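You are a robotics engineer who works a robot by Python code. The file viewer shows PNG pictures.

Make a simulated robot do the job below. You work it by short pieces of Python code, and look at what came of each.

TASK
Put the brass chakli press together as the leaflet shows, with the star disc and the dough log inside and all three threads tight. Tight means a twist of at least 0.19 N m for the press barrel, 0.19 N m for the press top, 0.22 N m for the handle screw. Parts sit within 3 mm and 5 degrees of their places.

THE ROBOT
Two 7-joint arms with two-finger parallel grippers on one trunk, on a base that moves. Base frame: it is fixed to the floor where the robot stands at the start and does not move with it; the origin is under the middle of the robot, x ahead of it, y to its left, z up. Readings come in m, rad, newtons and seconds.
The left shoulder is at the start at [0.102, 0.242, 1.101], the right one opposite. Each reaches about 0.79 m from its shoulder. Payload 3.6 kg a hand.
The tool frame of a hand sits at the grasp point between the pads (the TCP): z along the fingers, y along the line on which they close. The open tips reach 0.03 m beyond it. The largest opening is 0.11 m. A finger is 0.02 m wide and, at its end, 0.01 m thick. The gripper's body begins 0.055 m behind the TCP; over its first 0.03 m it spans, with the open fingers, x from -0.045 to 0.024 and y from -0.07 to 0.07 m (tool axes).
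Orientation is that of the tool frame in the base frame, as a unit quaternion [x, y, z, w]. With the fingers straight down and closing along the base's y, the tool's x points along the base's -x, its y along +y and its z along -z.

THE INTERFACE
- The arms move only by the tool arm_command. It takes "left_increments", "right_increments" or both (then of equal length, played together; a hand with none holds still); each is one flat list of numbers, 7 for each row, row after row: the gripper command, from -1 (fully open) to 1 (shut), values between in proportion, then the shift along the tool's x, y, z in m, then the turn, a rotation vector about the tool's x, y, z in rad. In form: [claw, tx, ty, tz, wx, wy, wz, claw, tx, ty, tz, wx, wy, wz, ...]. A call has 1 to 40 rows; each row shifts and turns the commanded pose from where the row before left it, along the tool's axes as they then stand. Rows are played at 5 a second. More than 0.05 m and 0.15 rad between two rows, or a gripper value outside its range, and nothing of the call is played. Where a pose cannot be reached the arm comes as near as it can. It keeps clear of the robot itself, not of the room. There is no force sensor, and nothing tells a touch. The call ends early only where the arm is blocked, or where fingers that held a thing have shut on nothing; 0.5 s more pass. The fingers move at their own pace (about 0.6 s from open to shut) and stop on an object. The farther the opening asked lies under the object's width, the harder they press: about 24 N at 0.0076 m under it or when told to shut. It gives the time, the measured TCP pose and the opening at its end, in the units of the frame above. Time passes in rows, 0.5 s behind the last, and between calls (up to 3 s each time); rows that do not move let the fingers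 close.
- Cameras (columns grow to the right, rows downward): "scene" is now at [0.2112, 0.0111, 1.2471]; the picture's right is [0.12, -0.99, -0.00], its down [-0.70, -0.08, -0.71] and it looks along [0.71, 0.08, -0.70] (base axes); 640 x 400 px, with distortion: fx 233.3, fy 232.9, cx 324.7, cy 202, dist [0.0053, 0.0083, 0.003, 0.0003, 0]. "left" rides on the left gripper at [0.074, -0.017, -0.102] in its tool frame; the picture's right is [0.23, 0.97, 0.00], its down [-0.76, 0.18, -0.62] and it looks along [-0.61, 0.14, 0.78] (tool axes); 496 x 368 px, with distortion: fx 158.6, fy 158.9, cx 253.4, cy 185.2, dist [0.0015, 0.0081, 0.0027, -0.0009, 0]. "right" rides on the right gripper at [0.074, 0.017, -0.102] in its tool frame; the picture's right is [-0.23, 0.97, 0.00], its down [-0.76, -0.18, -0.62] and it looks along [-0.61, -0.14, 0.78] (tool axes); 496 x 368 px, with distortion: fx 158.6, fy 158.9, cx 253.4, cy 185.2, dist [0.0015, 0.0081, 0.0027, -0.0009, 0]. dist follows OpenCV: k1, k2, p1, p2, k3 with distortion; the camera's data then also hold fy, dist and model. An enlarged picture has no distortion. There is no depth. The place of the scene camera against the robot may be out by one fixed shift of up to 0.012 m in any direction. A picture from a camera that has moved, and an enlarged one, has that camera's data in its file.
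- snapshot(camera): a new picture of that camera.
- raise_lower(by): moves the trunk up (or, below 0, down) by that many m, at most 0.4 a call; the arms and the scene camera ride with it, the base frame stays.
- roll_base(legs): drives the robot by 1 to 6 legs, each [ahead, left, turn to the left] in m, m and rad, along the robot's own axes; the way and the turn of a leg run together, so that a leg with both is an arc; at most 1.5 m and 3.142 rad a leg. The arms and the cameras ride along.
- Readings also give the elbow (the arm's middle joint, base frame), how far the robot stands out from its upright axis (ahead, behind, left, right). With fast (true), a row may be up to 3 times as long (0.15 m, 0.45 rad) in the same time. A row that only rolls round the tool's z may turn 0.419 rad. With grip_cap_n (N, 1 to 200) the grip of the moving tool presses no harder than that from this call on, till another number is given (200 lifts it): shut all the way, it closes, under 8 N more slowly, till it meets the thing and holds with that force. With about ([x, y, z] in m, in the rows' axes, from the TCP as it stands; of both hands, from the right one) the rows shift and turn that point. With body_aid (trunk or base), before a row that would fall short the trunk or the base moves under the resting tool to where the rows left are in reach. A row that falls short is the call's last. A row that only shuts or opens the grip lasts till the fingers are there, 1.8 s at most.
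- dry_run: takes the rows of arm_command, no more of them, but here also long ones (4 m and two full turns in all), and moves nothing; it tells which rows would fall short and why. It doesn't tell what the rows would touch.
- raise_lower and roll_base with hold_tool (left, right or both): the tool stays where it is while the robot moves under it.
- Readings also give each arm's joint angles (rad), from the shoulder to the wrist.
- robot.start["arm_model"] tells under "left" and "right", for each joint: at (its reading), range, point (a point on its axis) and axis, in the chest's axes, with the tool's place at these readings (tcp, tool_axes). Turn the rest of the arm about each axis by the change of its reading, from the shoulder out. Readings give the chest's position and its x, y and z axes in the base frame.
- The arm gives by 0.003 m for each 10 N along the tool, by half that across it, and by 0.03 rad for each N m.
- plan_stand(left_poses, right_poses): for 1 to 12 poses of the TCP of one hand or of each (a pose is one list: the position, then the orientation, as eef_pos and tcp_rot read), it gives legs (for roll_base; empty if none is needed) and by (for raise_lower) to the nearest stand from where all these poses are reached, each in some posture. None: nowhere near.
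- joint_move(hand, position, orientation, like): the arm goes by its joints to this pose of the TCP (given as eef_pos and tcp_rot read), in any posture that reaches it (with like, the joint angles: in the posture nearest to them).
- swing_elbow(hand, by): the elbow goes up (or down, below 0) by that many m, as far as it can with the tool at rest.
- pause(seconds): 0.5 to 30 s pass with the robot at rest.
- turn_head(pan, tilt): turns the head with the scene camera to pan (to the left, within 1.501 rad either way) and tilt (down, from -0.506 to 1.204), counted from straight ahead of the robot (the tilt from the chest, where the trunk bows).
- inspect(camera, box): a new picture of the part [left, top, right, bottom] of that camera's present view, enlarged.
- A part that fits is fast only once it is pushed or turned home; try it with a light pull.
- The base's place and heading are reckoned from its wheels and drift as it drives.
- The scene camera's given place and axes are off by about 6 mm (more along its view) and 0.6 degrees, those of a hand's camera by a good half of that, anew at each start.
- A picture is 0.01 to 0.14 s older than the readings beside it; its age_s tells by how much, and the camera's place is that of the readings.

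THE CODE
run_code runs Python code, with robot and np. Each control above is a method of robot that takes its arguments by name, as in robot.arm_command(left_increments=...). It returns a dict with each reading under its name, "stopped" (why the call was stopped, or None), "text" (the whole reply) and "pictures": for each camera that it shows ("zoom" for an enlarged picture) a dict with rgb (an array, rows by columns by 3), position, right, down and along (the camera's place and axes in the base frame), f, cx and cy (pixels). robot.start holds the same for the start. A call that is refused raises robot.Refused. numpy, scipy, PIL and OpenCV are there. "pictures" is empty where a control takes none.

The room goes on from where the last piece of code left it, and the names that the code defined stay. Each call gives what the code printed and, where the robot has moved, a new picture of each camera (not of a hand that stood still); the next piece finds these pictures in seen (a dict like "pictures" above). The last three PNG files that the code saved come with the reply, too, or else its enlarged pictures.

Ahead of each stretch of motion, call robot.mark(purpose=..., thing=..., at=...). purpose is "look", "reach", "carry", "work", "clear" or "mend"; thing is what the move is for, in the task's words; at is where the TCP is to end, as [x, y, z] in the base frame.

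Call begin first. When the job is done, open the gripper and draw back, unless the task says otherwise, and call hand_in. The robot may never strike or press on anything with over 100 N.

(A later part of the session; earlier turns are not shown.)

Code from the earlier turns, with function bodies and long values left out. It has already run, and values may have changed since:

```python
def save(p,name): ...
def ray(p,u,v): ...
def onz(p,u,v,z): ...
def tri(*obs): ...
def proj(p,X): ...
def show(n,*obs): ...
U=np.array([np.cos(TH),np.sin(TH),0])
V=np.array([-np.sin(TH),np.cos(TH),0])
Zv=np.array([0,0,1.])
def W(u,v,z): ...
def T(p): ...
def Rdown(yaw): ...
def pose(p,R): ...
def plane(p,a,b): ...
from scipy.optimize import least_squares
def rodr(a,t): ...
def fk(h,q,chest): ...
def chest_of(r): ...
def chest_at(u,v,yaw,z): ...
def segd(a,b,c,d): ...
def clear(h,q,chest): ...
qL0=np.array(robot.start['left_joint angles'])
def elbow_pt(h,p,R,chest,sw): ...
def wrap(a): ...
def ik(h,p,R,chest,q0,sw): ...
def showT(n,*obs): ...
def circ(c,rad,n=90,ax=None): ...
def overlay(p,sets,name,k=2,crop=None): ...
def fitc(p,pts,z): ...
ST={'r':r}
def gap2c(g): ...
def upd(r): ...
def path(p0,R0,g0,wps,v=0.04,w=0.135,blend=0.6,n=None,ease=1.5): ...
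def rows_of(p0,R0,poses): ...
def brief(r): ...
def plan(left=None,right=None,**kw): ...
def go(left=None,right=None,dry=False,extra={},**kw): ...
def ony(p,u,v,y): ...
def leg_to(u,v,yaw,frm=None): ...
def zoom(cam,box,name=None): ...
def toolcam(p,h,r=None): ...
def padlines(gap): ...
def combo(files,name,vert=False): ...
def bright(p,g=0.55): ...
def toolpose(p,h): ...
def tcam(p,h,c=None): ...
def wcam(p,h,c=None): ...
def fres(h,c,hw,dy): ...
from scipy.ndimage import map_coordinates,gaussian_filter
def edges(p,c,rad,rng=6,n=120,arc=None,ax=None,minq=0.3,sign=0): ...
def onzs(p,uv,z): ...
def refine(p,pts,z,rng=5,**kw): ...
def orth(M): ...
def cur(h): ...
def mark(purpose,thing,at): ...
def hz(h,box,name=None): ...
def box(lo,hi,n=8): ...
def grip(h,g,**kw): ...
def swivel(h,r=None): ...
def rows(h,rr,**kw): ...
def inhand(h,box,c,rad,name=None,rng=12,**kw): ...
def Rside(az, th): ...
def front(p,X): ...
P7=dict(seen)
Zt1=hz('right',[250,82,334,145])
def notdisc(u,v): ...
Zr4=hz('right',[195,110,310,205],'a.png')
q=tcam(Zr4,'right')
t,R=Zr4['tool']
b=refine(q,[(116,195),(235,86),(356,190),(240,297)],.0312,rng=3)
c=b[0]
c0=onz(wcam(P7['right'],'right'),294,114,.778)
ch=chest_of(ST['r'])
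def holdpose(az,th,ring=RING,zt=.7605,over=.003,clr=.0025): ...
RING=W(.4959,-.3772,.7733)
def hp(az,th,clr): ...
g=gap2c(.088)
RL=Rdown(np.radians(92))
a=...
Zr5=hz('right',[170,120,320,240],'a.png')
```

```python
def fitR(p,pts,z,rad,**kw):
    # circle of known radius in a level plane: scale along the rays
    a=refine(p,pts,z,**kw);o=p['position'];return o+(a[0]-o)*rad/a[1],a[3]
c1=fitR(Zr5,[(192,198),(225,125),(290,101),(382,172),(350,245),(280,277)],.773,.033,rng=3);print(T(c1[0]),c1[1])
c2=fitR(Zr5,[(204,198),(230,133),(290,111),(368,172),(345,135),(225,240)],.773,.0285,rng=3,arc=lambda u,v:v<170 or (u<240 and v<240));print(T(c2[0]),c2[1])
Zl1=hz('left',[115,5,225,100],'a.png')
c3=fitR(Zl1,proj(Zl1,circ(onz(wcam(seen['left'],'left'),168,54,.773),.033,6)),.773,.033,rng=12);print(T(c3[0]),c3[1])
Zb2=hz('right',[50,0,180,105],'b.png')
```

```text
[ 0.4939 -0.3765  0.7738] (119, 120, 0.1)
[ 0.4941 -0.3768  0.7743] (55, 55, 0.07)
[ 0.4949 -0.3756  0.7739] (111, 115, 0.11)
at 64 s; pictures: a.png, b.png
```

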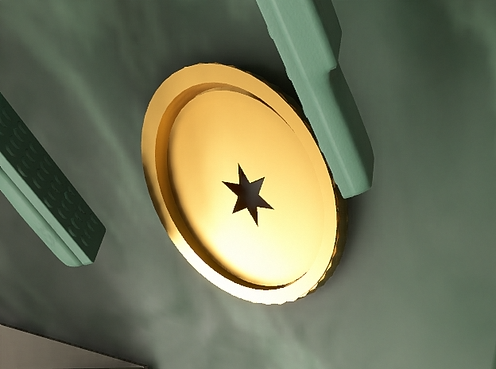

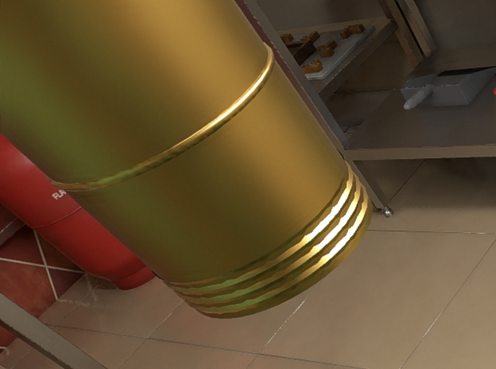

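```python
RING=W(.4942,-.3765,.774)
def hp(az,th,clr): return holdpose(az,th,RING,.7605,.003,clr)
mark('reach','press ring (to hold it)',hp(116,27,.003)[0])
r=go(right=[(*hp(116,27,.003),gap2c(.08))],left=[(W(.45,-.36,.935),RL),(W(.4949,-.3756,.906),RL)],v=0.03)
Zr6=hz('right',[170,70,330,230],'a.png')
```

```text
t 66.0 stopped None base [0.3048, -0.6599, 1.161] chest [0.3316, -0.6013, 1.1643]
left uvz [ 0.4977 -0.3761  0.9048] z [ 0.  0. -1.] x [ 0.033  -0.9995  0.    ] gap 0.0591 
   q [1.868, -0.049, -1.92, 1.574, 2.121, -1.445, 2.573] elbow [ 0.2486 -0.2562  1.1894]
right uvz [ 0.5037 -0.3948  0.7874] z [-0.3888  0.801  -0.4552] x [-0.2028  0.4076  0.8904] gap 0.0816 
   q [0.384, 0.829, -0.993, 2.016, -2.599, 0.365, -0.113] elbow [ 0.6835 -0.8066  0.944 ]
at 66 s; pictures: scene, right, left, a.png
```

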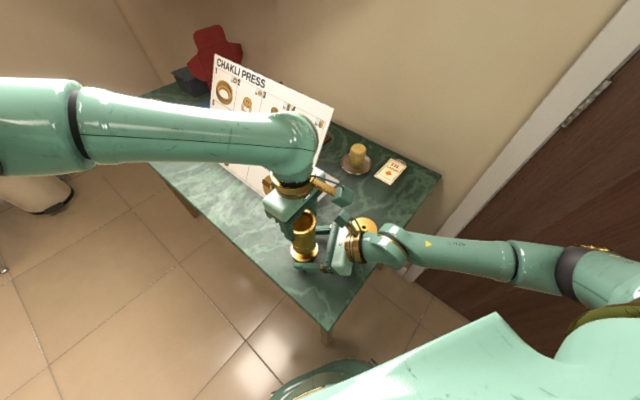

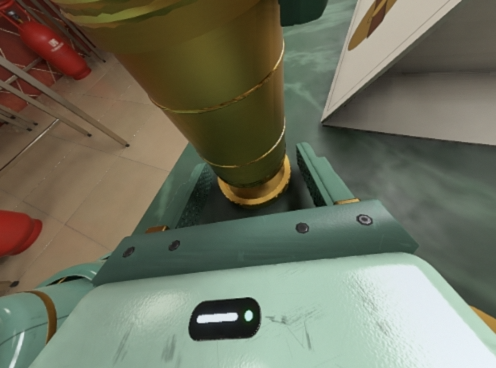

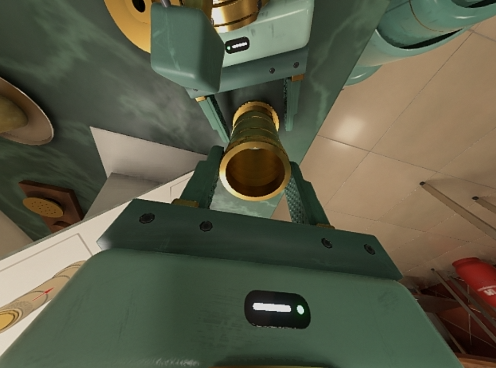

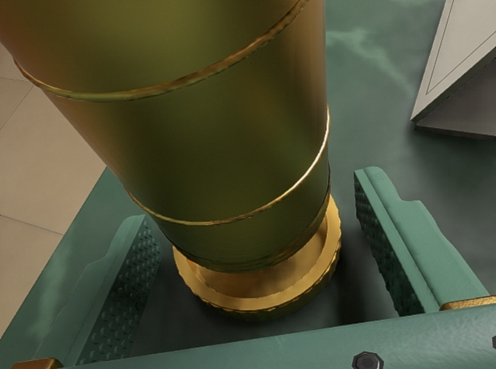

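```python
r=grip('right',1.0,grip_cap_n=200)
Zr7=hz('right',[195,140,315,225],'a.png')
Zl2=hz('left',[210,80,305,150],'b.png')
Zs5=zoom('scene',[260,195,360,285],'c.png')
```

```text
grip right 0.0647 None
at 67 s; pictures: scene, right, a.png, b.png, c.png
```

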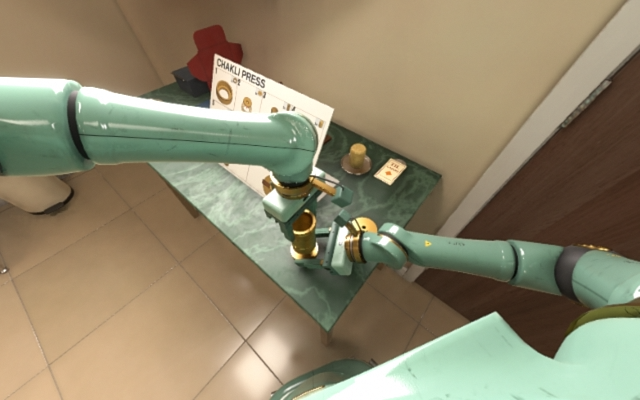

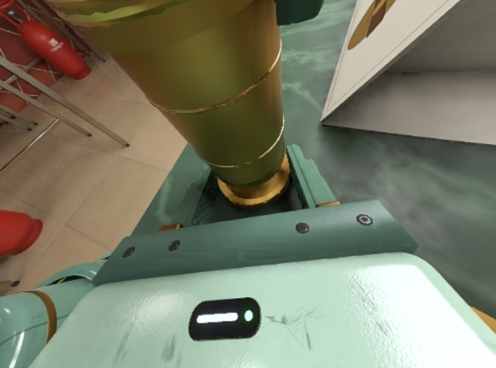

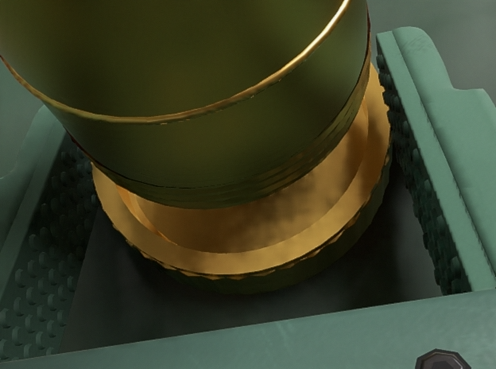

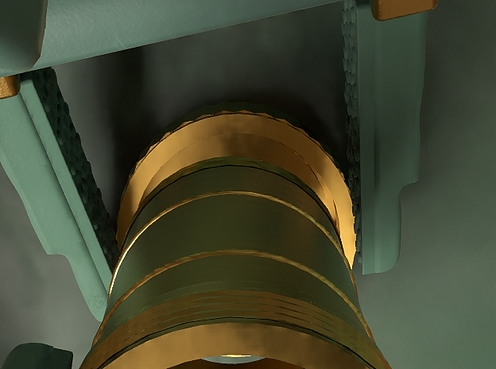

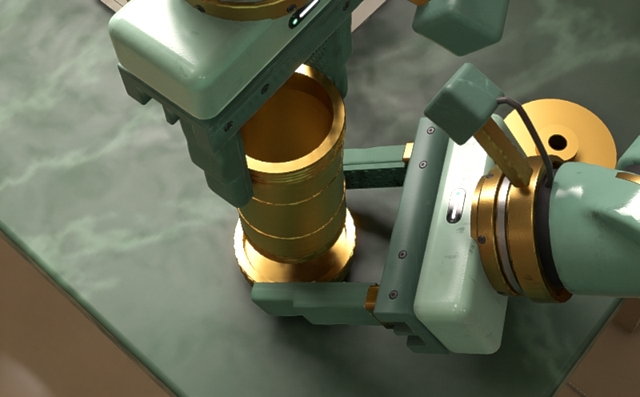

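```python
t,R=Zl2['tool'];print('L tool',T(t),T(R[:,2]))
Zg5=hz('left',[180,100,330,225]);q=tcam(Zg5,'left')
b=fitR(q,[(160,213),(246,141),(335,210),(248,286)],.01,.025,rng=3);print('rim in tool',b)
q2=tcam(Zl2,'left')
for z in (.104,.108):
    b=refine(q2,[(140,207),(175,175),(230,157),(285,172),(320,205)],z,rng=4,arc=lambda u,v:v<208,sign=1);print('bottom',b[0],b[1],b[3])
for z in (.079,.081):
    b=refine(q2,[(112,275),(160,215),(230,192),(300,210),(345,260)],z,rng=4,arc=lambda u,v:v<265,sign=-1);print('bead low',b[0],b[1],b[3])
b=refine(Zl2,[(118,225),(150,152),(235,113),(320,150),(354,230)],.774,rng=4,arc=lambda u,v:v<235,sign=-1);print('ring L',T(b[0]),b[1],b[3],R.T@(b[0]-t))
b=refine(Zr7,[(93,170),(130,240),(220,274),(330,235),(388,150),(378,85)],.774,rng=4,arc=lambda u,v:v>175 or (u>370 and v>85),sign=-1);print('ring R',T(b[0]),b[1],b[3]);cr=b[0]
b=refine(Zr7,[(118,192),(150,232),(220,252),(320,218),(367,140)],.774,rng=3,arc=lambda u,v:v>205 or (u>340 and v>135));print('ring R in',T(b[0]),b[1],b[3])
for z in (.797,.80,.803):
    b=refine(Zr7,[(100,170),(140,197),(200,209),(290,185),(345,135),(366,80)],z,rng=4,arc=lambda u,v:v>172 or (u>300 and v>85),sign=1);print('barrel R',T(b[0]),b[1],b[3])
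Zr8=hz('right',[70,0,340,215])
cb=b[0]
overlay(bright(Zr8),[circ(cr,.033),circ([cb[0],cb[1],.80],.028),circ([cb[0],cb[1],.826],.0285),circ([cb[0],cb[1],.866],.0285),circ([cb[0],cb[1],.897],.030)],'a.png',k=2)
```

```text
L tool [ 0.4965 -0.3751  0.9051] [-0.0004 -0.     -1.    ]
rim in tool (array([-0.0001,  0.0002,  0.0098]), (96, 97, 0.08))
bottom [ 0.0015 -0.0001  0.104 ] 0.027730734730332753 (27, 27, 0.06)
bottom [0.0001 0.0002 0.108 ] 0.028274280889406964 (27, 27, 0.07)
bead low [0.0003 0.0003 0.079 ] 0.02818407400315852 (39, 39, 0.06)
bead low [-0.0005  0.0005  0.081 ] 0.028499051681949945 (39, 39, 0.06)
ring L [ 0.4949 -0.3753  0.774 ] 0.03303185408333687 (35, 42, 0.13) [0.0002 0.0016 0.1311]
ring R [ 0.4944 -0.3757  0.774 ] 0.03305436379565842 (48, 49, 0.11)
ring R in [ 0.4944 -0.3756  0.774 ] 0.028729081591106268 (37, 37, 0.08)
barrel R [ 0.4962 -0.376   0.797 ] 0.027793216688319338 (38, 38, 0.06)
barrel R [ 0.4976 -0.3778  0.8   ] 0.026950571817421713 (38, 38, 0.06)
barrel R [ 0.4991 -0.3795  0.803 ] 0.02610760798024855 (38, 38, 0.06)
at 67 s; pictures: a.png
```

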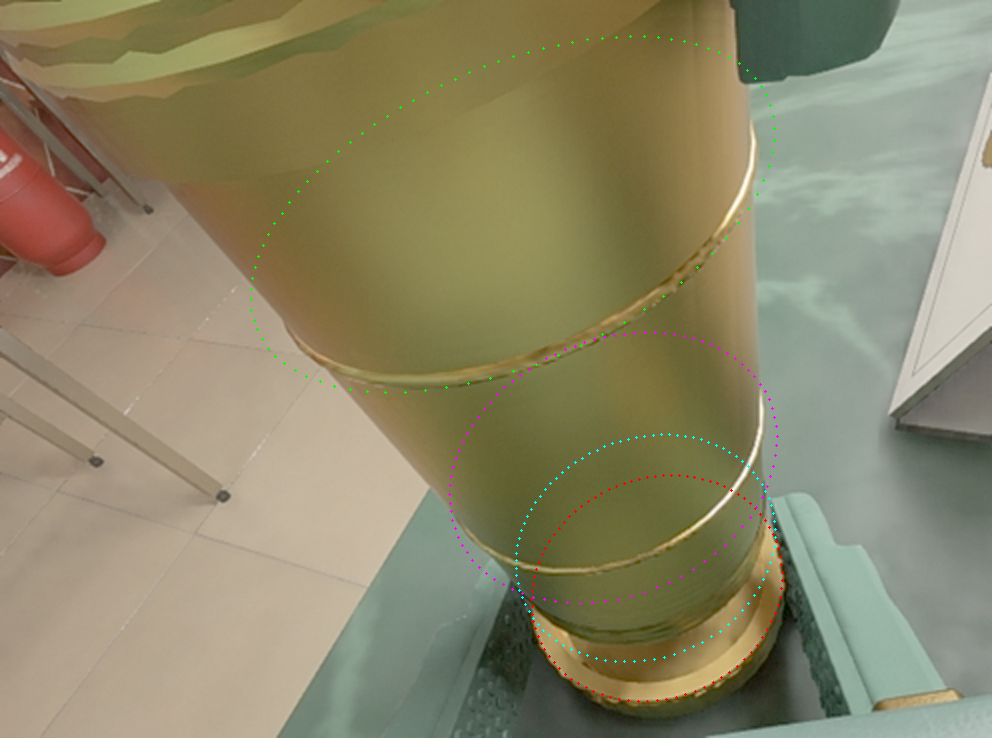

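```python
mark('carry','press barrel',W(.495,-.3753,.886))
r=rows('left',[[1,.0001,.0008,.008,0,0,0],[1,.0001,.0006,.008,0,0,0],[1,0,0,.003,0,0,0]])
ZR7=Zr7
def rz(box,name=None):
    # right hand is still: keep the same camera pose
    z=zoom('right',box,name)
    for k in ('position','right','down','along'): z[k]=ZR7[k]
    return z
def ringL(name=None,zt=None):
    Z=hz('left',[210,80,305,150],name);t,R=Z['tool']
    b=refine(Z,proj(Z,circ(W(.4949,-.3753,.774),.033,6)),.774,rng=6,arc=lambda u,v:v<215,sign=-1);print('ring L',T(b[0]),b[1],b[3],'in tool',R.T@(b[0]-t),'tool',T(t))
    return Z
Zl3=ringL('a.png')
Zr9=rz([195,140,315,225],'b.png')
```

```text
t 67.9 stopped None base [0.3049, -0.6599, 1.161] chest [0.3315, -0.6013, 1.1643]
left uvz [ 0.4947 -0.3757  0.8863] z [ 0.  0. -1.] x [ 0.033  -0.9995  0.    ] gap 0.0591 
   q [1.831, -0.052, -1.941, 1.571, 2.073, -1.417, 2.571] elbow [ 0.2483 -0.2563  1.175 ]
right uvz [ 0.5036 -0.3946  0.7871] z [-0.3898  0.8013 -0.4539] x [-0.2017  0.4066  0.891 ] gap 0.0647 
   q [0.386, 0.829, -0.993, 2.014, -2.597, 0.367, -0.115] elbow [ 0.6835 -0.8066  0.944 ]
ring L [ 0.494  -0.3759  0.774 ] 0.03298840530450816 (31, 33, 0.11) in tool [0.0004 0.0003 0.1123] tool [ 0.4943 -0.3754  0.8863]
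at 68 s; pictures: scene, left, a.png, b.png
```

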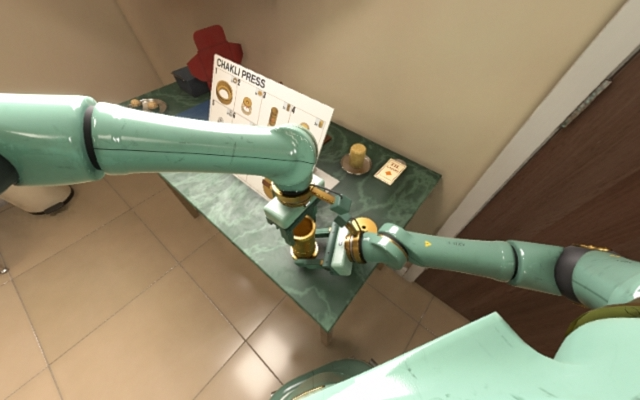

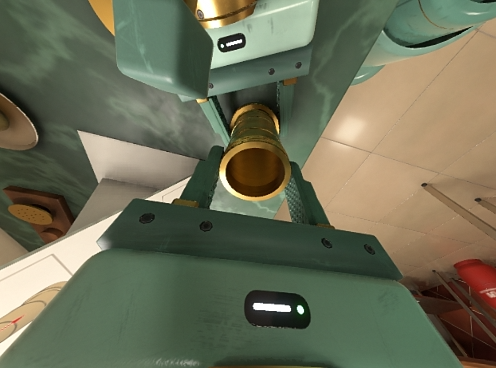

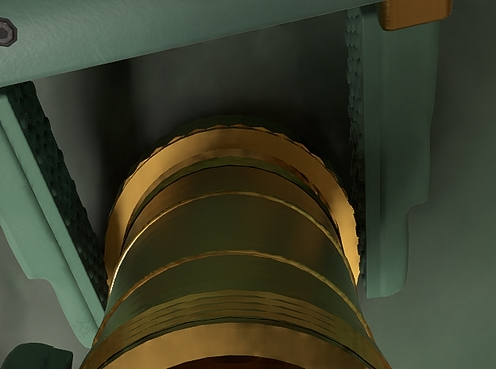

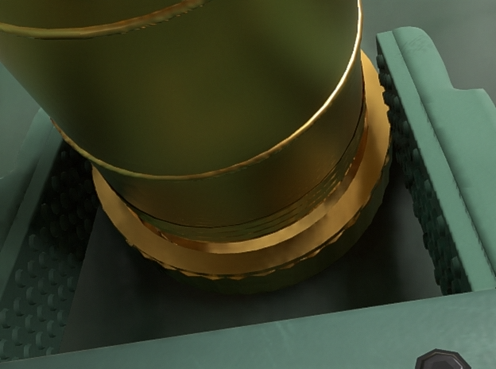

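```python
def barrelR(z0,name=None):
    Z=rz([100,0,330,215],name);o=[]
    for dz,rad in ((.0295,.0285),(.0705,.0285)):
        X=circ(W(.4944,-.3757,z0+dz),rad,60);near=((X-W(.4944,-.3757,0))[:,:2]@(Z['position']-W(.4944,-.3757,0))[:2])>0.45*rad*.08
        im=np.asarray(Z['rgb']).astype(float)[...,0];hp_=gaussian_filter(im,0.8)-gaussian_filter(im,3.5);hp_=np.clip(hp_,-12,12)
        best=[]
        for e in np.arange(-.008,.008,.0001):
            uv=proj(Z,X[near]+[0,0,e]);best.append((map_coordinates(hp_,[uv[:,1],uv[:,0]],order=1).mean(),e))
        s,e=max(best);o.append((round(z0+e,4),round(float(s),1)))
    print('barrel bottom from beads',o);return Z
Zq0=barrelR(.777,'a.png')
r=rows('left',[[1,.0003,0,.003,0,0,0],[1,0,0,.0025,0,0,0]])
Zq1=barrelR(.773,'b.png')
Zl3=ringL('c.png')
```

```text
barrel bottom from beads [(np.float64(0.7803), 11.5), (np.float64(0.7744), 8.4)]
t 68.6 stopped None base [0.3049, -0.6599, 1.161] chest [0.3327, -0.6022, 1.1645]
left uvz [ 0.4944 -0.3769  0.8816] z [-0.0015 -0.0013 -1.    ] x [ 0.033  -0.9995  0.0013] gap 0.0591 
   q [1.82, -0.056, -1.946, 1.566, 2.063, -1.41, 2.571] elbow [ 0.2494 -0.2544  1.1756]
right uvz [ 0.5036 -0.3946  0.7874] z [-0.3922  0.7995 -0.455 ] x [-0.2035  0.407   0.8905] gap 0.0648 
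   q [0.386, 0.829, -0.993, 2.014, -2.597, 0.367, -0.115] elbow [ 0.6835 -0.8066  0.944 ]
barrel bottom from beads [(np.float64(0.7742), 10.9), (np.float64(0.7681), 10.9)]
ring L [ 0.4944 -0.3765  0.774 ] 0.03291435253755612 (29, 31, 0.06) in tool [-0.0005  0.0004  0.1077] tool [ 0.4948 -0.3769  0.8817]
at 69 s; pictures: scene, left, a.png, b.png, c.png
```

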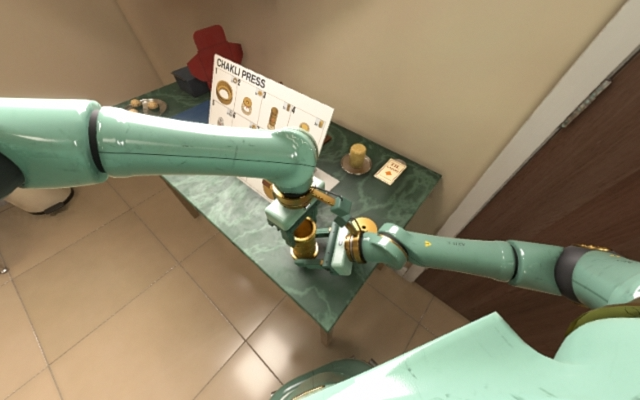

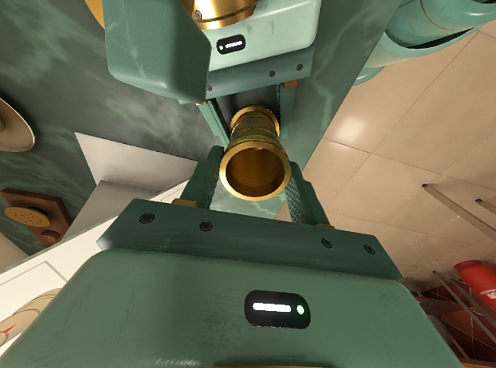

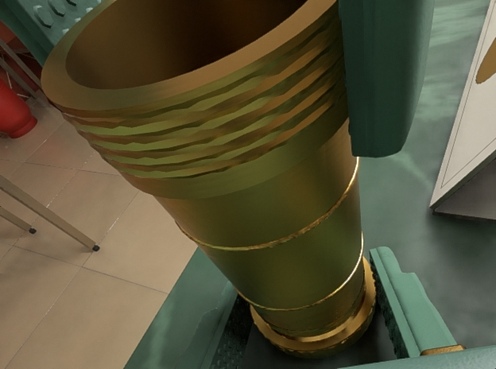

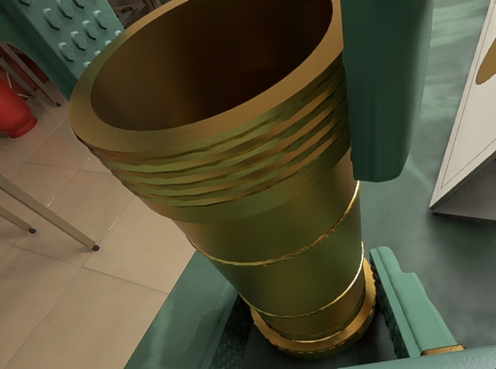

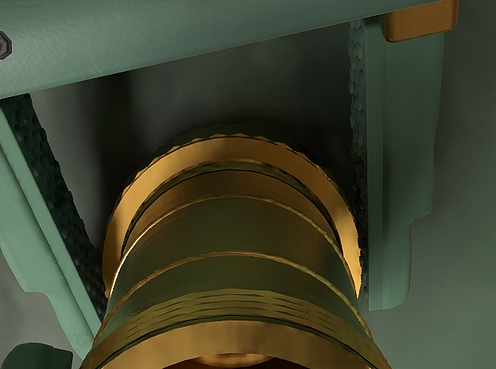

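```python
b=fitR(Zq1,[(91,100),(110,55),(160,15),(135,131),(220,117),(300,65),(332,15)],.871,.025,rng=4);print(T(b[0]),b[1])
b0=fitR(Zq0,[(65,65),(80,32),(110,5),(110,89),(180,76),(260,38),(295,12)],.876,.025,rng=4);print(T(b0[0]),b0[1])
Zr9=rz([195,140,315,225],'b.png')
d=robot.dry_run(left_increments=[1,0,0,.0003,0,0,.39]*14);print(d['text'])
```

```text
[ 0.4966 -0.3774  0.8735] (66, 73, 0.13)
[ 0.4953 -0.3756  0.8783] (59, 59, 0.1)
every row is in reach
at 69 s; pictures: scene, b.png
```

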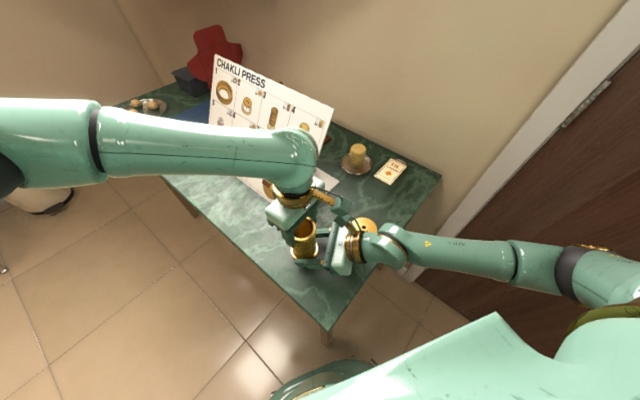

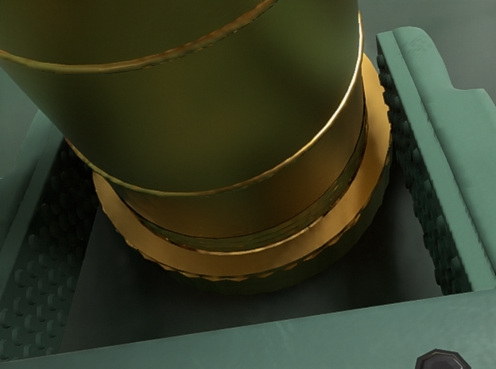

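```python
def rimR(c,name=None,rng=22):
    Z=rz([100,0,330,215],name)
    best=None
    for dz in (0,-.002,-.004,.002,-.006):
        try:
            cc=np.array(c)+[0,0,dz];b=fitR(Z,proj(Z,circ(cc,.025,8)),cc[2],.025,rng=7,sign=1)
            if best is None or b[1][0]>best[1][0]: best=b
        except Exception as e: pass
    print('rim',T(best[0]),best[1]);return best[0],Z
mark('work','press barrel',W(.494,-.376,.876))
r=rows('left',[[1,-.0008,.0005,.002,0,0,0],[1,0,0,.0005,0,0,.2],[1,0,0,.0003,0,0,.35],[1,0,0,.0002,0,0,.4],[1,0,0,.0002,0,0,.4],[1,0,0,.0002,0,0,.4],[1,0,0,.0002,0,0,.4],[1,0,0,.0002,0,0,.35],[1,0,0,.0001,0,0,.2]],grip_cap_n=14)
cB,Zq2=rimR(W(.495,-.376,.871),'a.png')
Zr9=rz([195,140,315,225],'b.png')
Zg6=hz('left',[180,100,330,225],'c.png');q=tcam(Zg6,'left')
b=fitR(q,[(160,213),(246,141),(335,210),(248,286)],.01,.025,rng=8);print('rim in tool',b)
```

```text
t 70.7 stopped None base [0.3048, -0.6599, 1.161] chest [0.3324, -0.6035, 1.1628]
left uvz [ 0.4951 -0.3777  0.8799] z [-0.0023 -0.0033 -1.    ] x [-0.4638  0.886  -0.0018] gap 0.0591 
   q [1.539, 0.005, -1.642, 1.562, 1.941, -1.808, 0.024] elbow [ 0.2359 -0.2509  1.0993]
right uvz [ 0.5035 -0.3944  0.787 ] z [-0.3894  0.8029 -0.4514] x [-0.1974  0.4059  0.8923] gap 0.0647 
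   q [0.389, 0.829, -0.998, 2.007, -2.585, 0.353, -0.115] elbow [ 0.6838 -0.8049  0.9432]
rim [ 0.4936 -0.3741  0.8719] (63, 73, 0.13)
rim in tool (array([-0.0001,  0.0002,  0.0098]), (120, 120, 0.07))
at 71 s; pictures: scene, left, a.png, b.png, c.png
```

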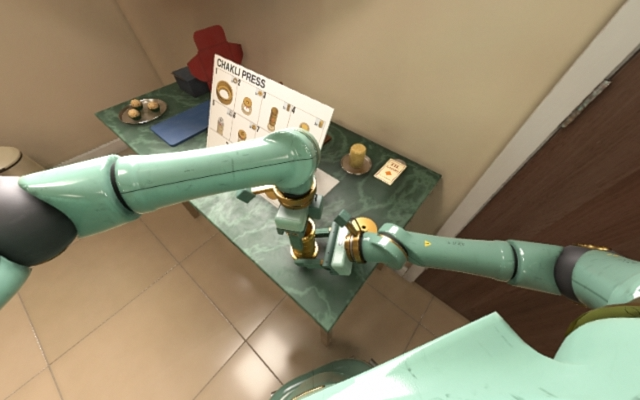

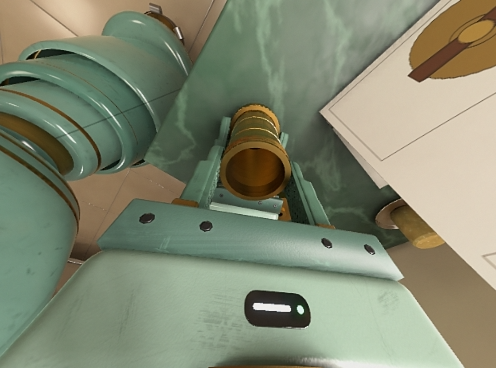

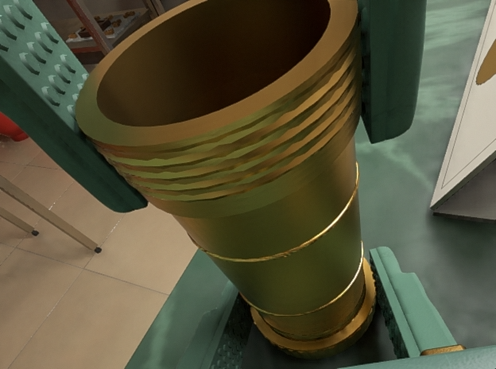

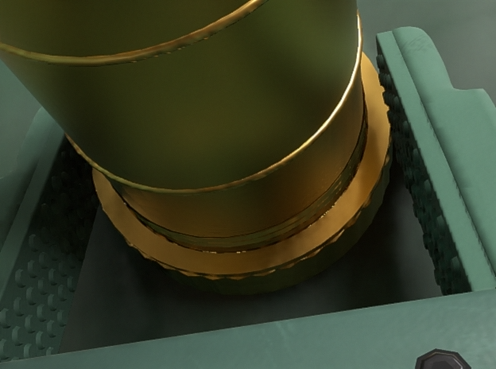

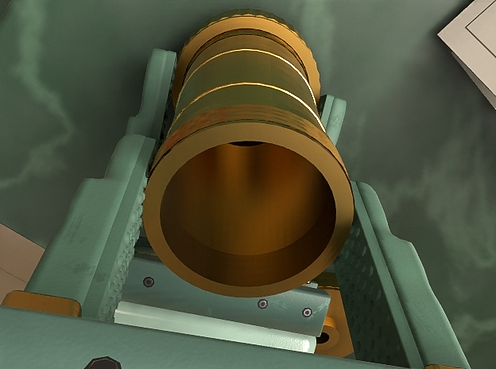

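```python
Zl4=ringL('a.png');t,R=Zl4['tool'];q2=tcam(Zl4,'left')
for z in (.079,):
    b=refine(q2,[(112,275),(160,215),(230,192),(300,210),(345,260)],z,rng=5,arc=lambda u,v:v<265,sign=-1);print('bead low',b[0],b[1],b[3])
Zr10=rz([205,145,300,215])
overlay(bright(Zr10),[circ(W(.4944,-.3757,.774),.0286),circ(W(.4944,-.3757,.774),.033)],'b.png',k=3)
Zs6=zoom('scene',[270,205,345,275],'c.png')
```

```text
ring L [ 0.4936 -0.3773  0.774 ] 0.03246705965454921 (39, 40, 0.15) in tool [ 0.0017 -0.0002  0.1057] tool [ 0.4948 -0.3784  0.8797]
bead low [-0.0002  0.0002  0.079 ] 0.028413919248681703 (41, 41, 0.05)
at 71 s; pictures: a.png, b.png, c.png
```

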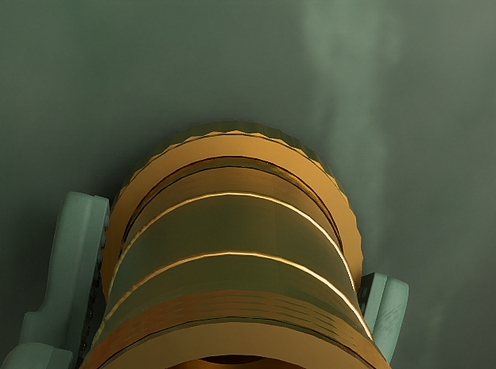

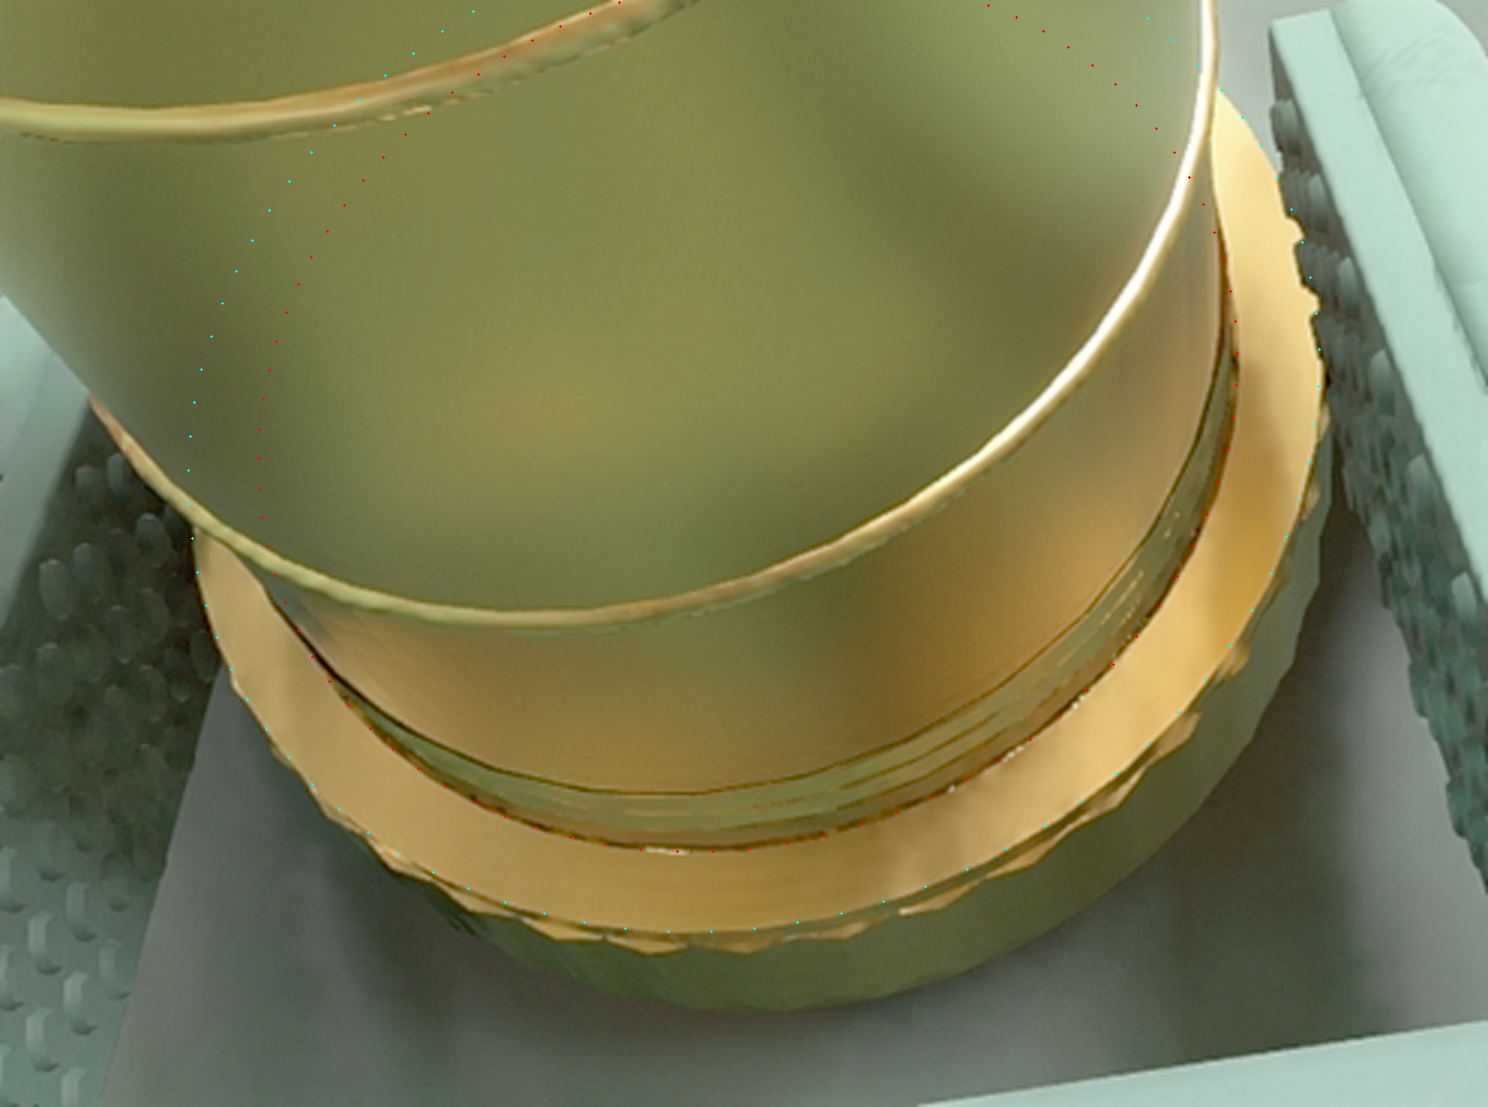

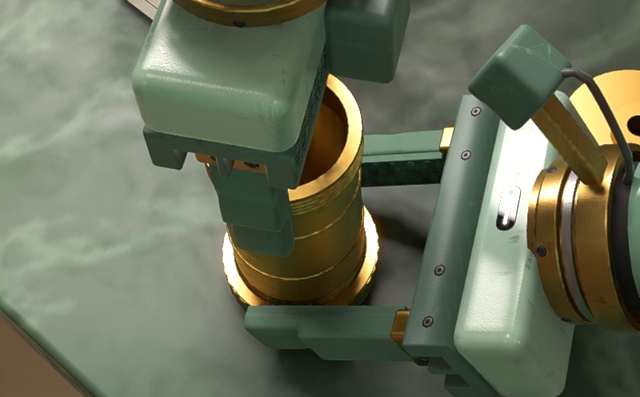

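```python
def silh(Z,cb,ct,rad=.028):
    # edge points on the two outlines of the barrel's body
    im=gaussian_filter(np.asarray(Z['rgb']).astype(float),(0.7,0.7,0));o=Z['position'];out=[]
    for s in np.linspace(.33,.66,25):
        c=cb+(ct-cb)*s;d=(o-c)[:2];D=np.linalg.norm(d);a0=np.arctan2(d[1],d[0]);a=np.arccos(rad/D)
        for sg in (-1,1):
            n=np.array([np.cos(a0+sg*a),np.sin(a0+sg*a),0]);ss=np.arange(-.003,.003,.00005);X=c+(rad+ss)[:,None]*n;uv=proj(Z,X)
            pr=np.array([map_coordinates(im[...,k],[uv[:,1],uv[:,0]],order=1) for k in range(3)]);g=np.linalg.norm(pr[:,6:]-pr[:,:-6],axis=0);out.append(uv[g.argmax()+3])
    return np.array(out)
def ridge(Z,c,rad):
    im=np.asarray(Z['rgb']).astype(float)[...,0];h=gaussian_filter(im,0.9)-gaussian_filter(im,4);o=Z['position'];d=(o-c)[:2];a0=np.arctan2(d[1],d[0]);out=[]
    for a in np.linspace(-1.0,1.0,41):
        zz=np.arange(-.005,.005,.0001);X=c+rad*np.array([np.cos(a0+a),np.sin(a0+a),0])+zz[:,None]*Zv;uv=proj(Z,X)
        out.append(zz[map_coordinates(h,[uv[:,1],uv[:,0]],order=1).argmax()])
    return c[2]+np.median(out)
def barrel_axis(Z,ct):
    cb=W(.4944,-.3757,ct[2]-.1);E=silh(Z,cb,ct);rays=np.array([ray(Z,*e)[1] for e in E]);o=Z['position']
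    def f(x):
        ax=ct-np.r_[x[:2],cb[2]];n=np.cross(rays,ax);n/=np.linalg.norm(n,axis=1)[:,None];return (np.abs(n@(ct-o))-.028)*1e3
    s=least_squares(f,cb[:2],loss='cauchy',f_scale=.1,x_scale=1e-3);cb[:2]=s.x
    print('top',T(ct),'bottom',T(cb),(np.abs(s.fun)<.25).sum(),'beads z',[round(ridge(Z,cb+(ct-cb)*k,.0284),4) for k in (.305,.66)])
barrel_axis(Zq0,W(.4953,-.3756,.8783));barrel_axis(Zq1,W(.4966,-.3774,.8735));barrel_axis(Zq2,cB)
overlay(Zq2,[circ(cB,.025),circ(cB,.03)],'1.png');overlay(Zq1,[circ(W(.4966,-.3774,.8735),.025),circ(W(.4966,-.3774,.8735),.03)],'2.png');combo(['2.png','1.png'],'a.png')
```

```text
top [ 0.4953 -0.3756  0.8783] bottom [ 0.4933 -0.3748  0.7783] 36 beads z [np.float64(0.8079), np.float64(0.8447)]
top [ 0.4966 -0.3774  0.8735] bottom [ 0.4924 -0.3742  0.7735] 28 beads z [np.float64(0.8017), np.float64(0.8398)]
top [ 0.4936 -0.3741  0.8719] bottom [ 0.4938 -0.3752  0.7719] 33 beads z [np.float64(0.8023), np.float64(0.8384)]
at 71 s; pictures: a.png
```

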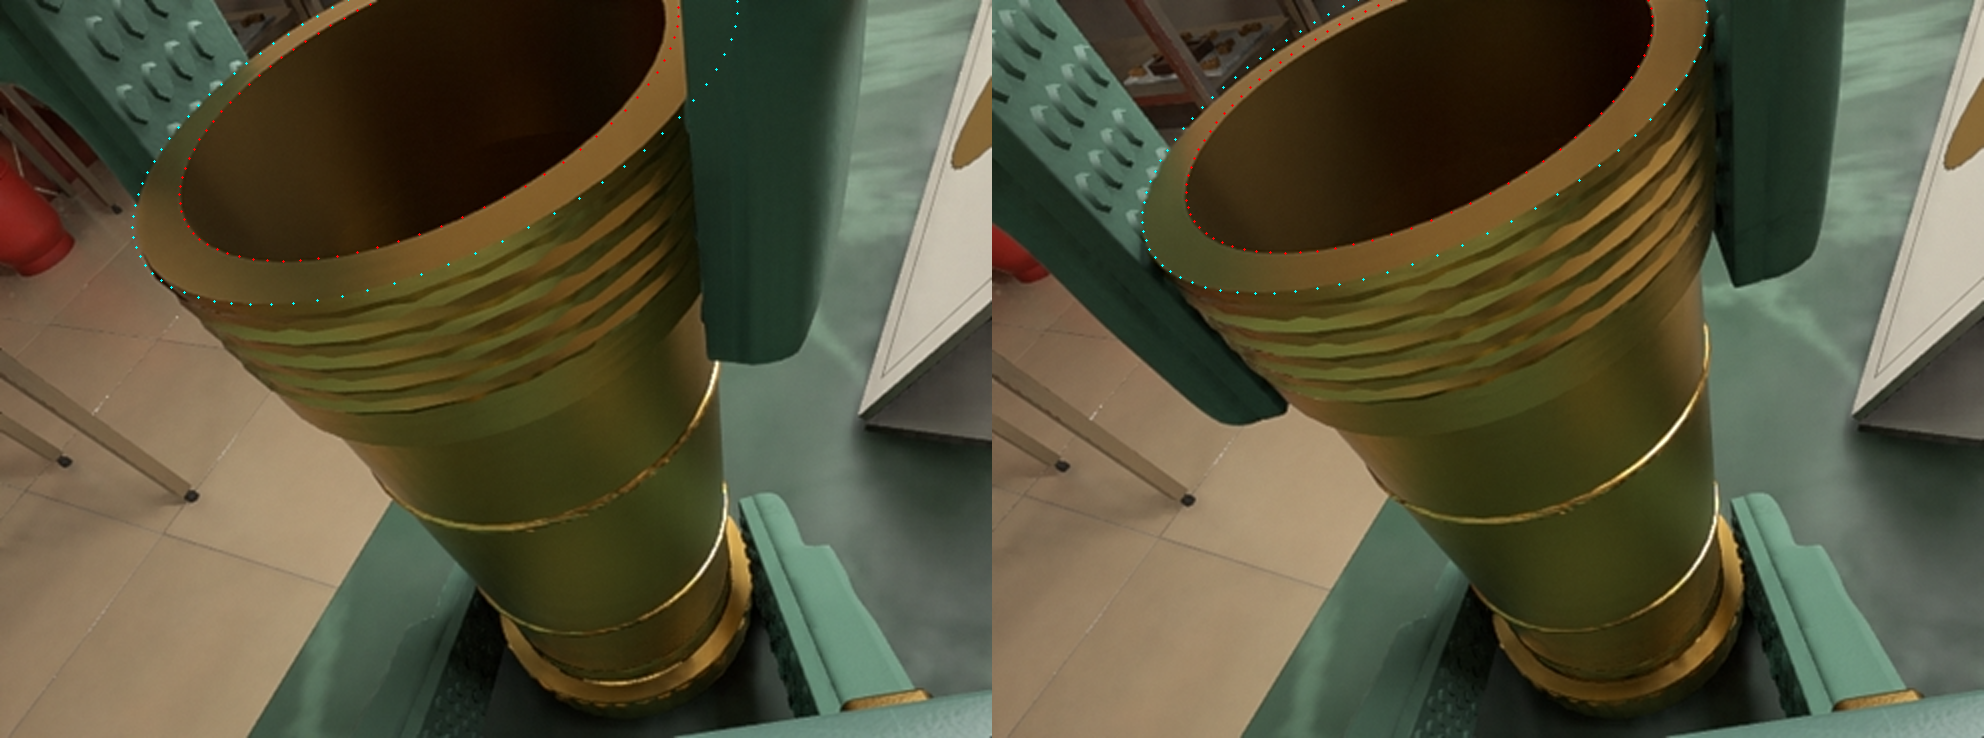

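```python
def turn(h,ang,dz,g=1,step=.41,dxy=(0,0),**kw):
    n=int(np.ceil(abs(ang)/step+0.8));w=np.ones(n);w[0]=w[-1]=.6;w/=w.sum();rr=[];a=0
    for x in w:
        c,s=np.cos(a),np.sin(a);rr.append([g,(c*dxy[0]+s*dxy[1])*x,(-s*dxy[0]+c*dxy[1])*x,dz*x,0,0,ang*x]);a+=ang*x
    return rr
r=rows('left',turn('left',2.85,.001))
cB,Zq3=rimR(W(.4945,-.3755,.871),'a.png');barrel_axis(Zq3,cB)
Zr11=rz([195,140,315,225],'b.png')
Zl5=ringL('c.png')
Zg6=hz('left',[180,100,330,225]);q=tcam(Zg6,'left')
b=fitR(q,[(160,213),(246,141),(335,210),(248,286)],.01,.025,rng=8);print('rim in tool',b)
```

```text
t 72.7 stopped None base [0.3049, -0.6599, 1.161] chest [0.3325, -0.6033, 1.1632]
left uvz [ 0.4956 -0.3748  0.8786] z [-0.0027  0.0036 -1.    ] x [ 0.6975 -0.7166 -0.0044] gap 0.0591 
   q [1.267, -0.01, -1.349, 1.562, 1.869, -2.215, -2.71] elbow [ 0.2268 -0.2754  1.0251]
right uvz [ 0.504  -0.3927  0.7859] z [-0.3872  0.8041 -0.4511] x [-0.1967  0.4059  0.8925] gap 0.0647 
   q [0.387, 0.829, -0.997, 2.007, -2.587, 0.353, -0.115] elbow [ 0.6795 -0.8061  0.9428]
rim [ 0.4938 -0.3744  0.8705] (82, 94, 0.16)
top [ 0.4938 -0.3744  0.8705] bottom [ 0.4938 -0.3753  0.7705] 30 beads z [np.float64(0.8009), np.float64(0.8369)]
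ring L [ 0.4943 -0.3751  0.774 ] 0.033630378159028994 (32, 34, 0.14) in tool [-0.0001  0.0005  0.1046] tool [ 0.4948 -0.3751  0.8786]
rim in tool (array([-0.0003,  0.0002,  0.0099]), (98, 98, 0.07))
at 73 s; pictures: scene, left, a.png, b.png, c.png
```

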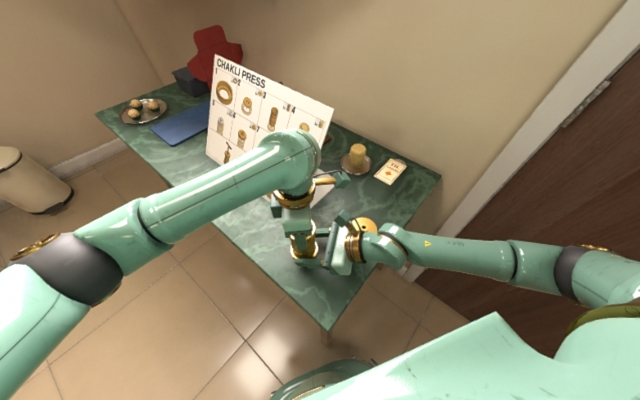

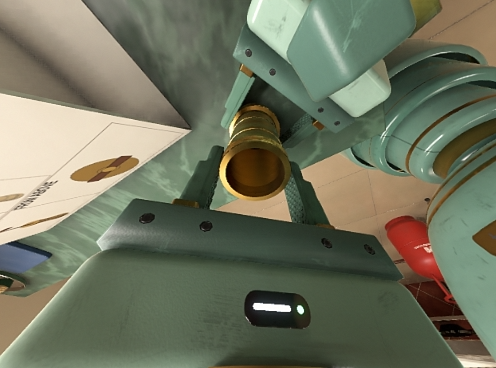

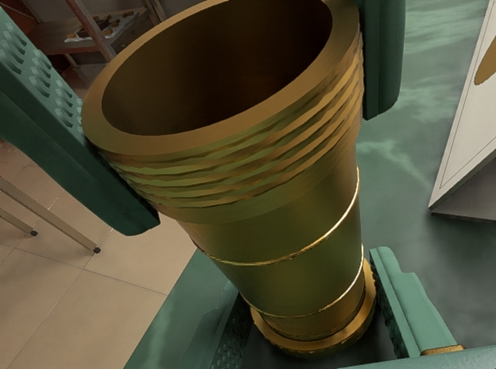

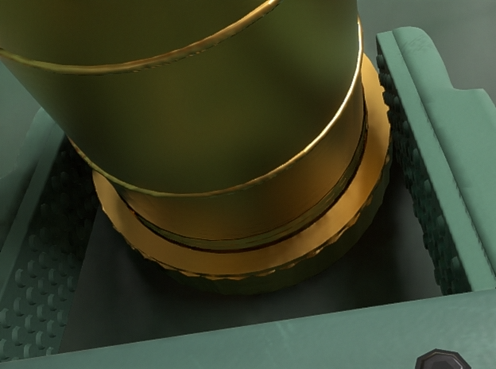

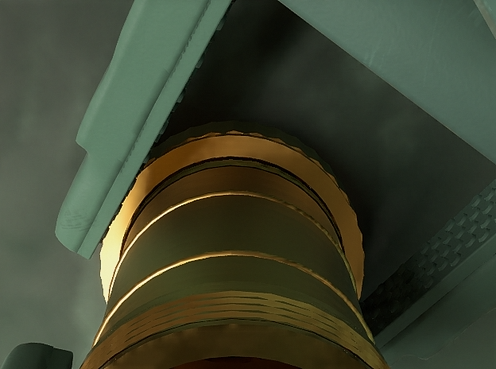

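```python
go_=gap2c(.07)
back=[[go_,0,0,0,0,0,0]]+turn('left',-5.4,-.003,g=go_)
d=robot.dry_run(left_increments=[float(a) for x in back for a in x]);print(d['text'])
if 'every row' in d['text']:
    r=rows('left',back)
    Zg6=hz('left',[180,100,330,225],'a.png');q=tcam(Zg6,'left')
    b=fitR(q,[(160,213),(246,141),(335,210),(248,286)],.01,.025,rng=12,sign=1);print('rim in tool',b)
    cB,Zq3=rimR(cB,'b.png')
```

```text
every row is in reach
t 76.4 stopped None base [0.3048, -0.6599, 1.161] chest [0.3327, -0.6031, 1.163]
left uvz [ 0.4955 -0.3751  0.8783] z [-0.0028  0.0003 -1.    ] x [-0.1098 -0.994  -0.    ] gap 0.07 
   q [1.798, -0.049, -1.932, 1.562, 2.047, -1.431, 2.436] elbow [ 0.2525 -0.2548  1.1698]
right uvz [ 0.5043 -0.3937  0.7862] z [-0.3916  0.8024 -0.4504] x [-0.1986  0.4043  0.8928] gap 0.0647 
   q [0.386, 0.831, -0.995, 2.009, -2.59, 0.353, -0.115] elbow [ 0.6795 -0.8061  0.9428]
rim in tool (array([-0.0003, -0.0005,  0.0095]), (106, 106, 0.08))
rim [ 0.4936 -0.3743  0.8704] (73, 82, 0.2)
at 76 s; pictures: scene, left, a.png, b.png
```

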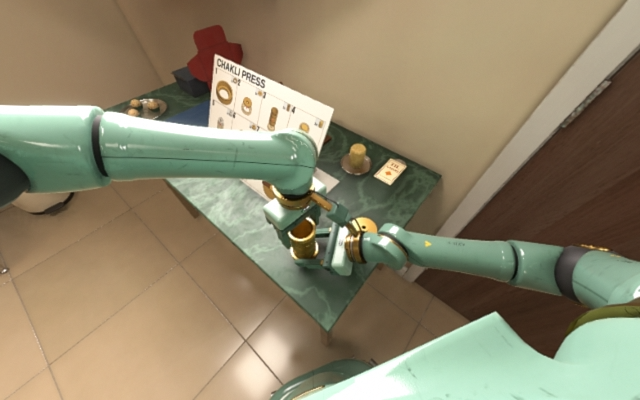

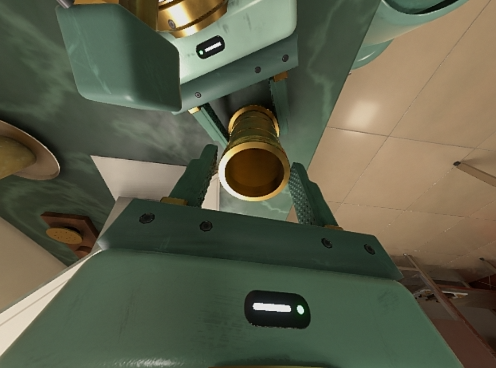

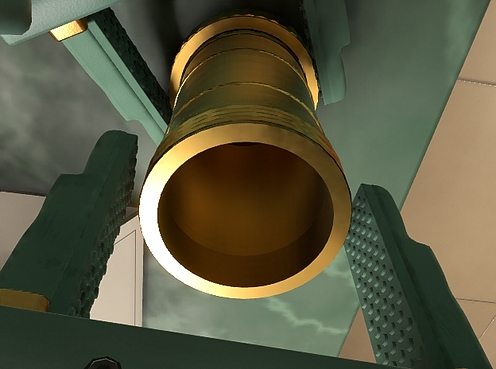

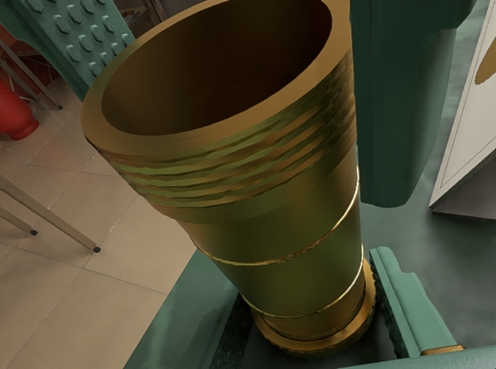

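```python
r=rows('left',[[1,0,0,0,0,0,0]]+turn('left',5.2,.0029))
cB,Zq4=rimR(cB-[0,0,.002],'a.png');barrel_axis(Zq4,cB)
Zr12=rz([195,140,315,225],'b.png')
```

```text
t 80.5 stopped None base [0.3048, -0.6599, 1.161] chest [0.3325, -0.6031, 1.163]
left uvz [ 0.4948 -0.3749  0.8768] z [ 0.  0. -1.] x [ 0.8235 -0.5673  0.    ] gap 0.0594 
   q [1.281, -0.007, -1.372, 1.559, 1.866, -2.178, -2.527] elbow [ 0.2282 -0.2746  1.0261]
right uvz [ 0.5048 -0.3934  0.7863] z [-0.3916  0.8022 -0.4507] x [-0.1958  0.406   0.8927] gap 0.0647 
   q [0.387, 0.833, -0.998, 2.007, -2.581, 0.346, -0.113] elbow [ 0.6811 -0.8091  0.946 ]
rim [ 0.4934 -0.3738  0.8682] (83, 110, 0.23)
top [ 0.4934 -0.3738  0.8682] bottom [ 0.4941 -0.3758  0.7682] 32 beads z [np.float64(0.7994), np.float64(0.8348)]
at 81 s; pictures: scene, left, a.png, b.png
```

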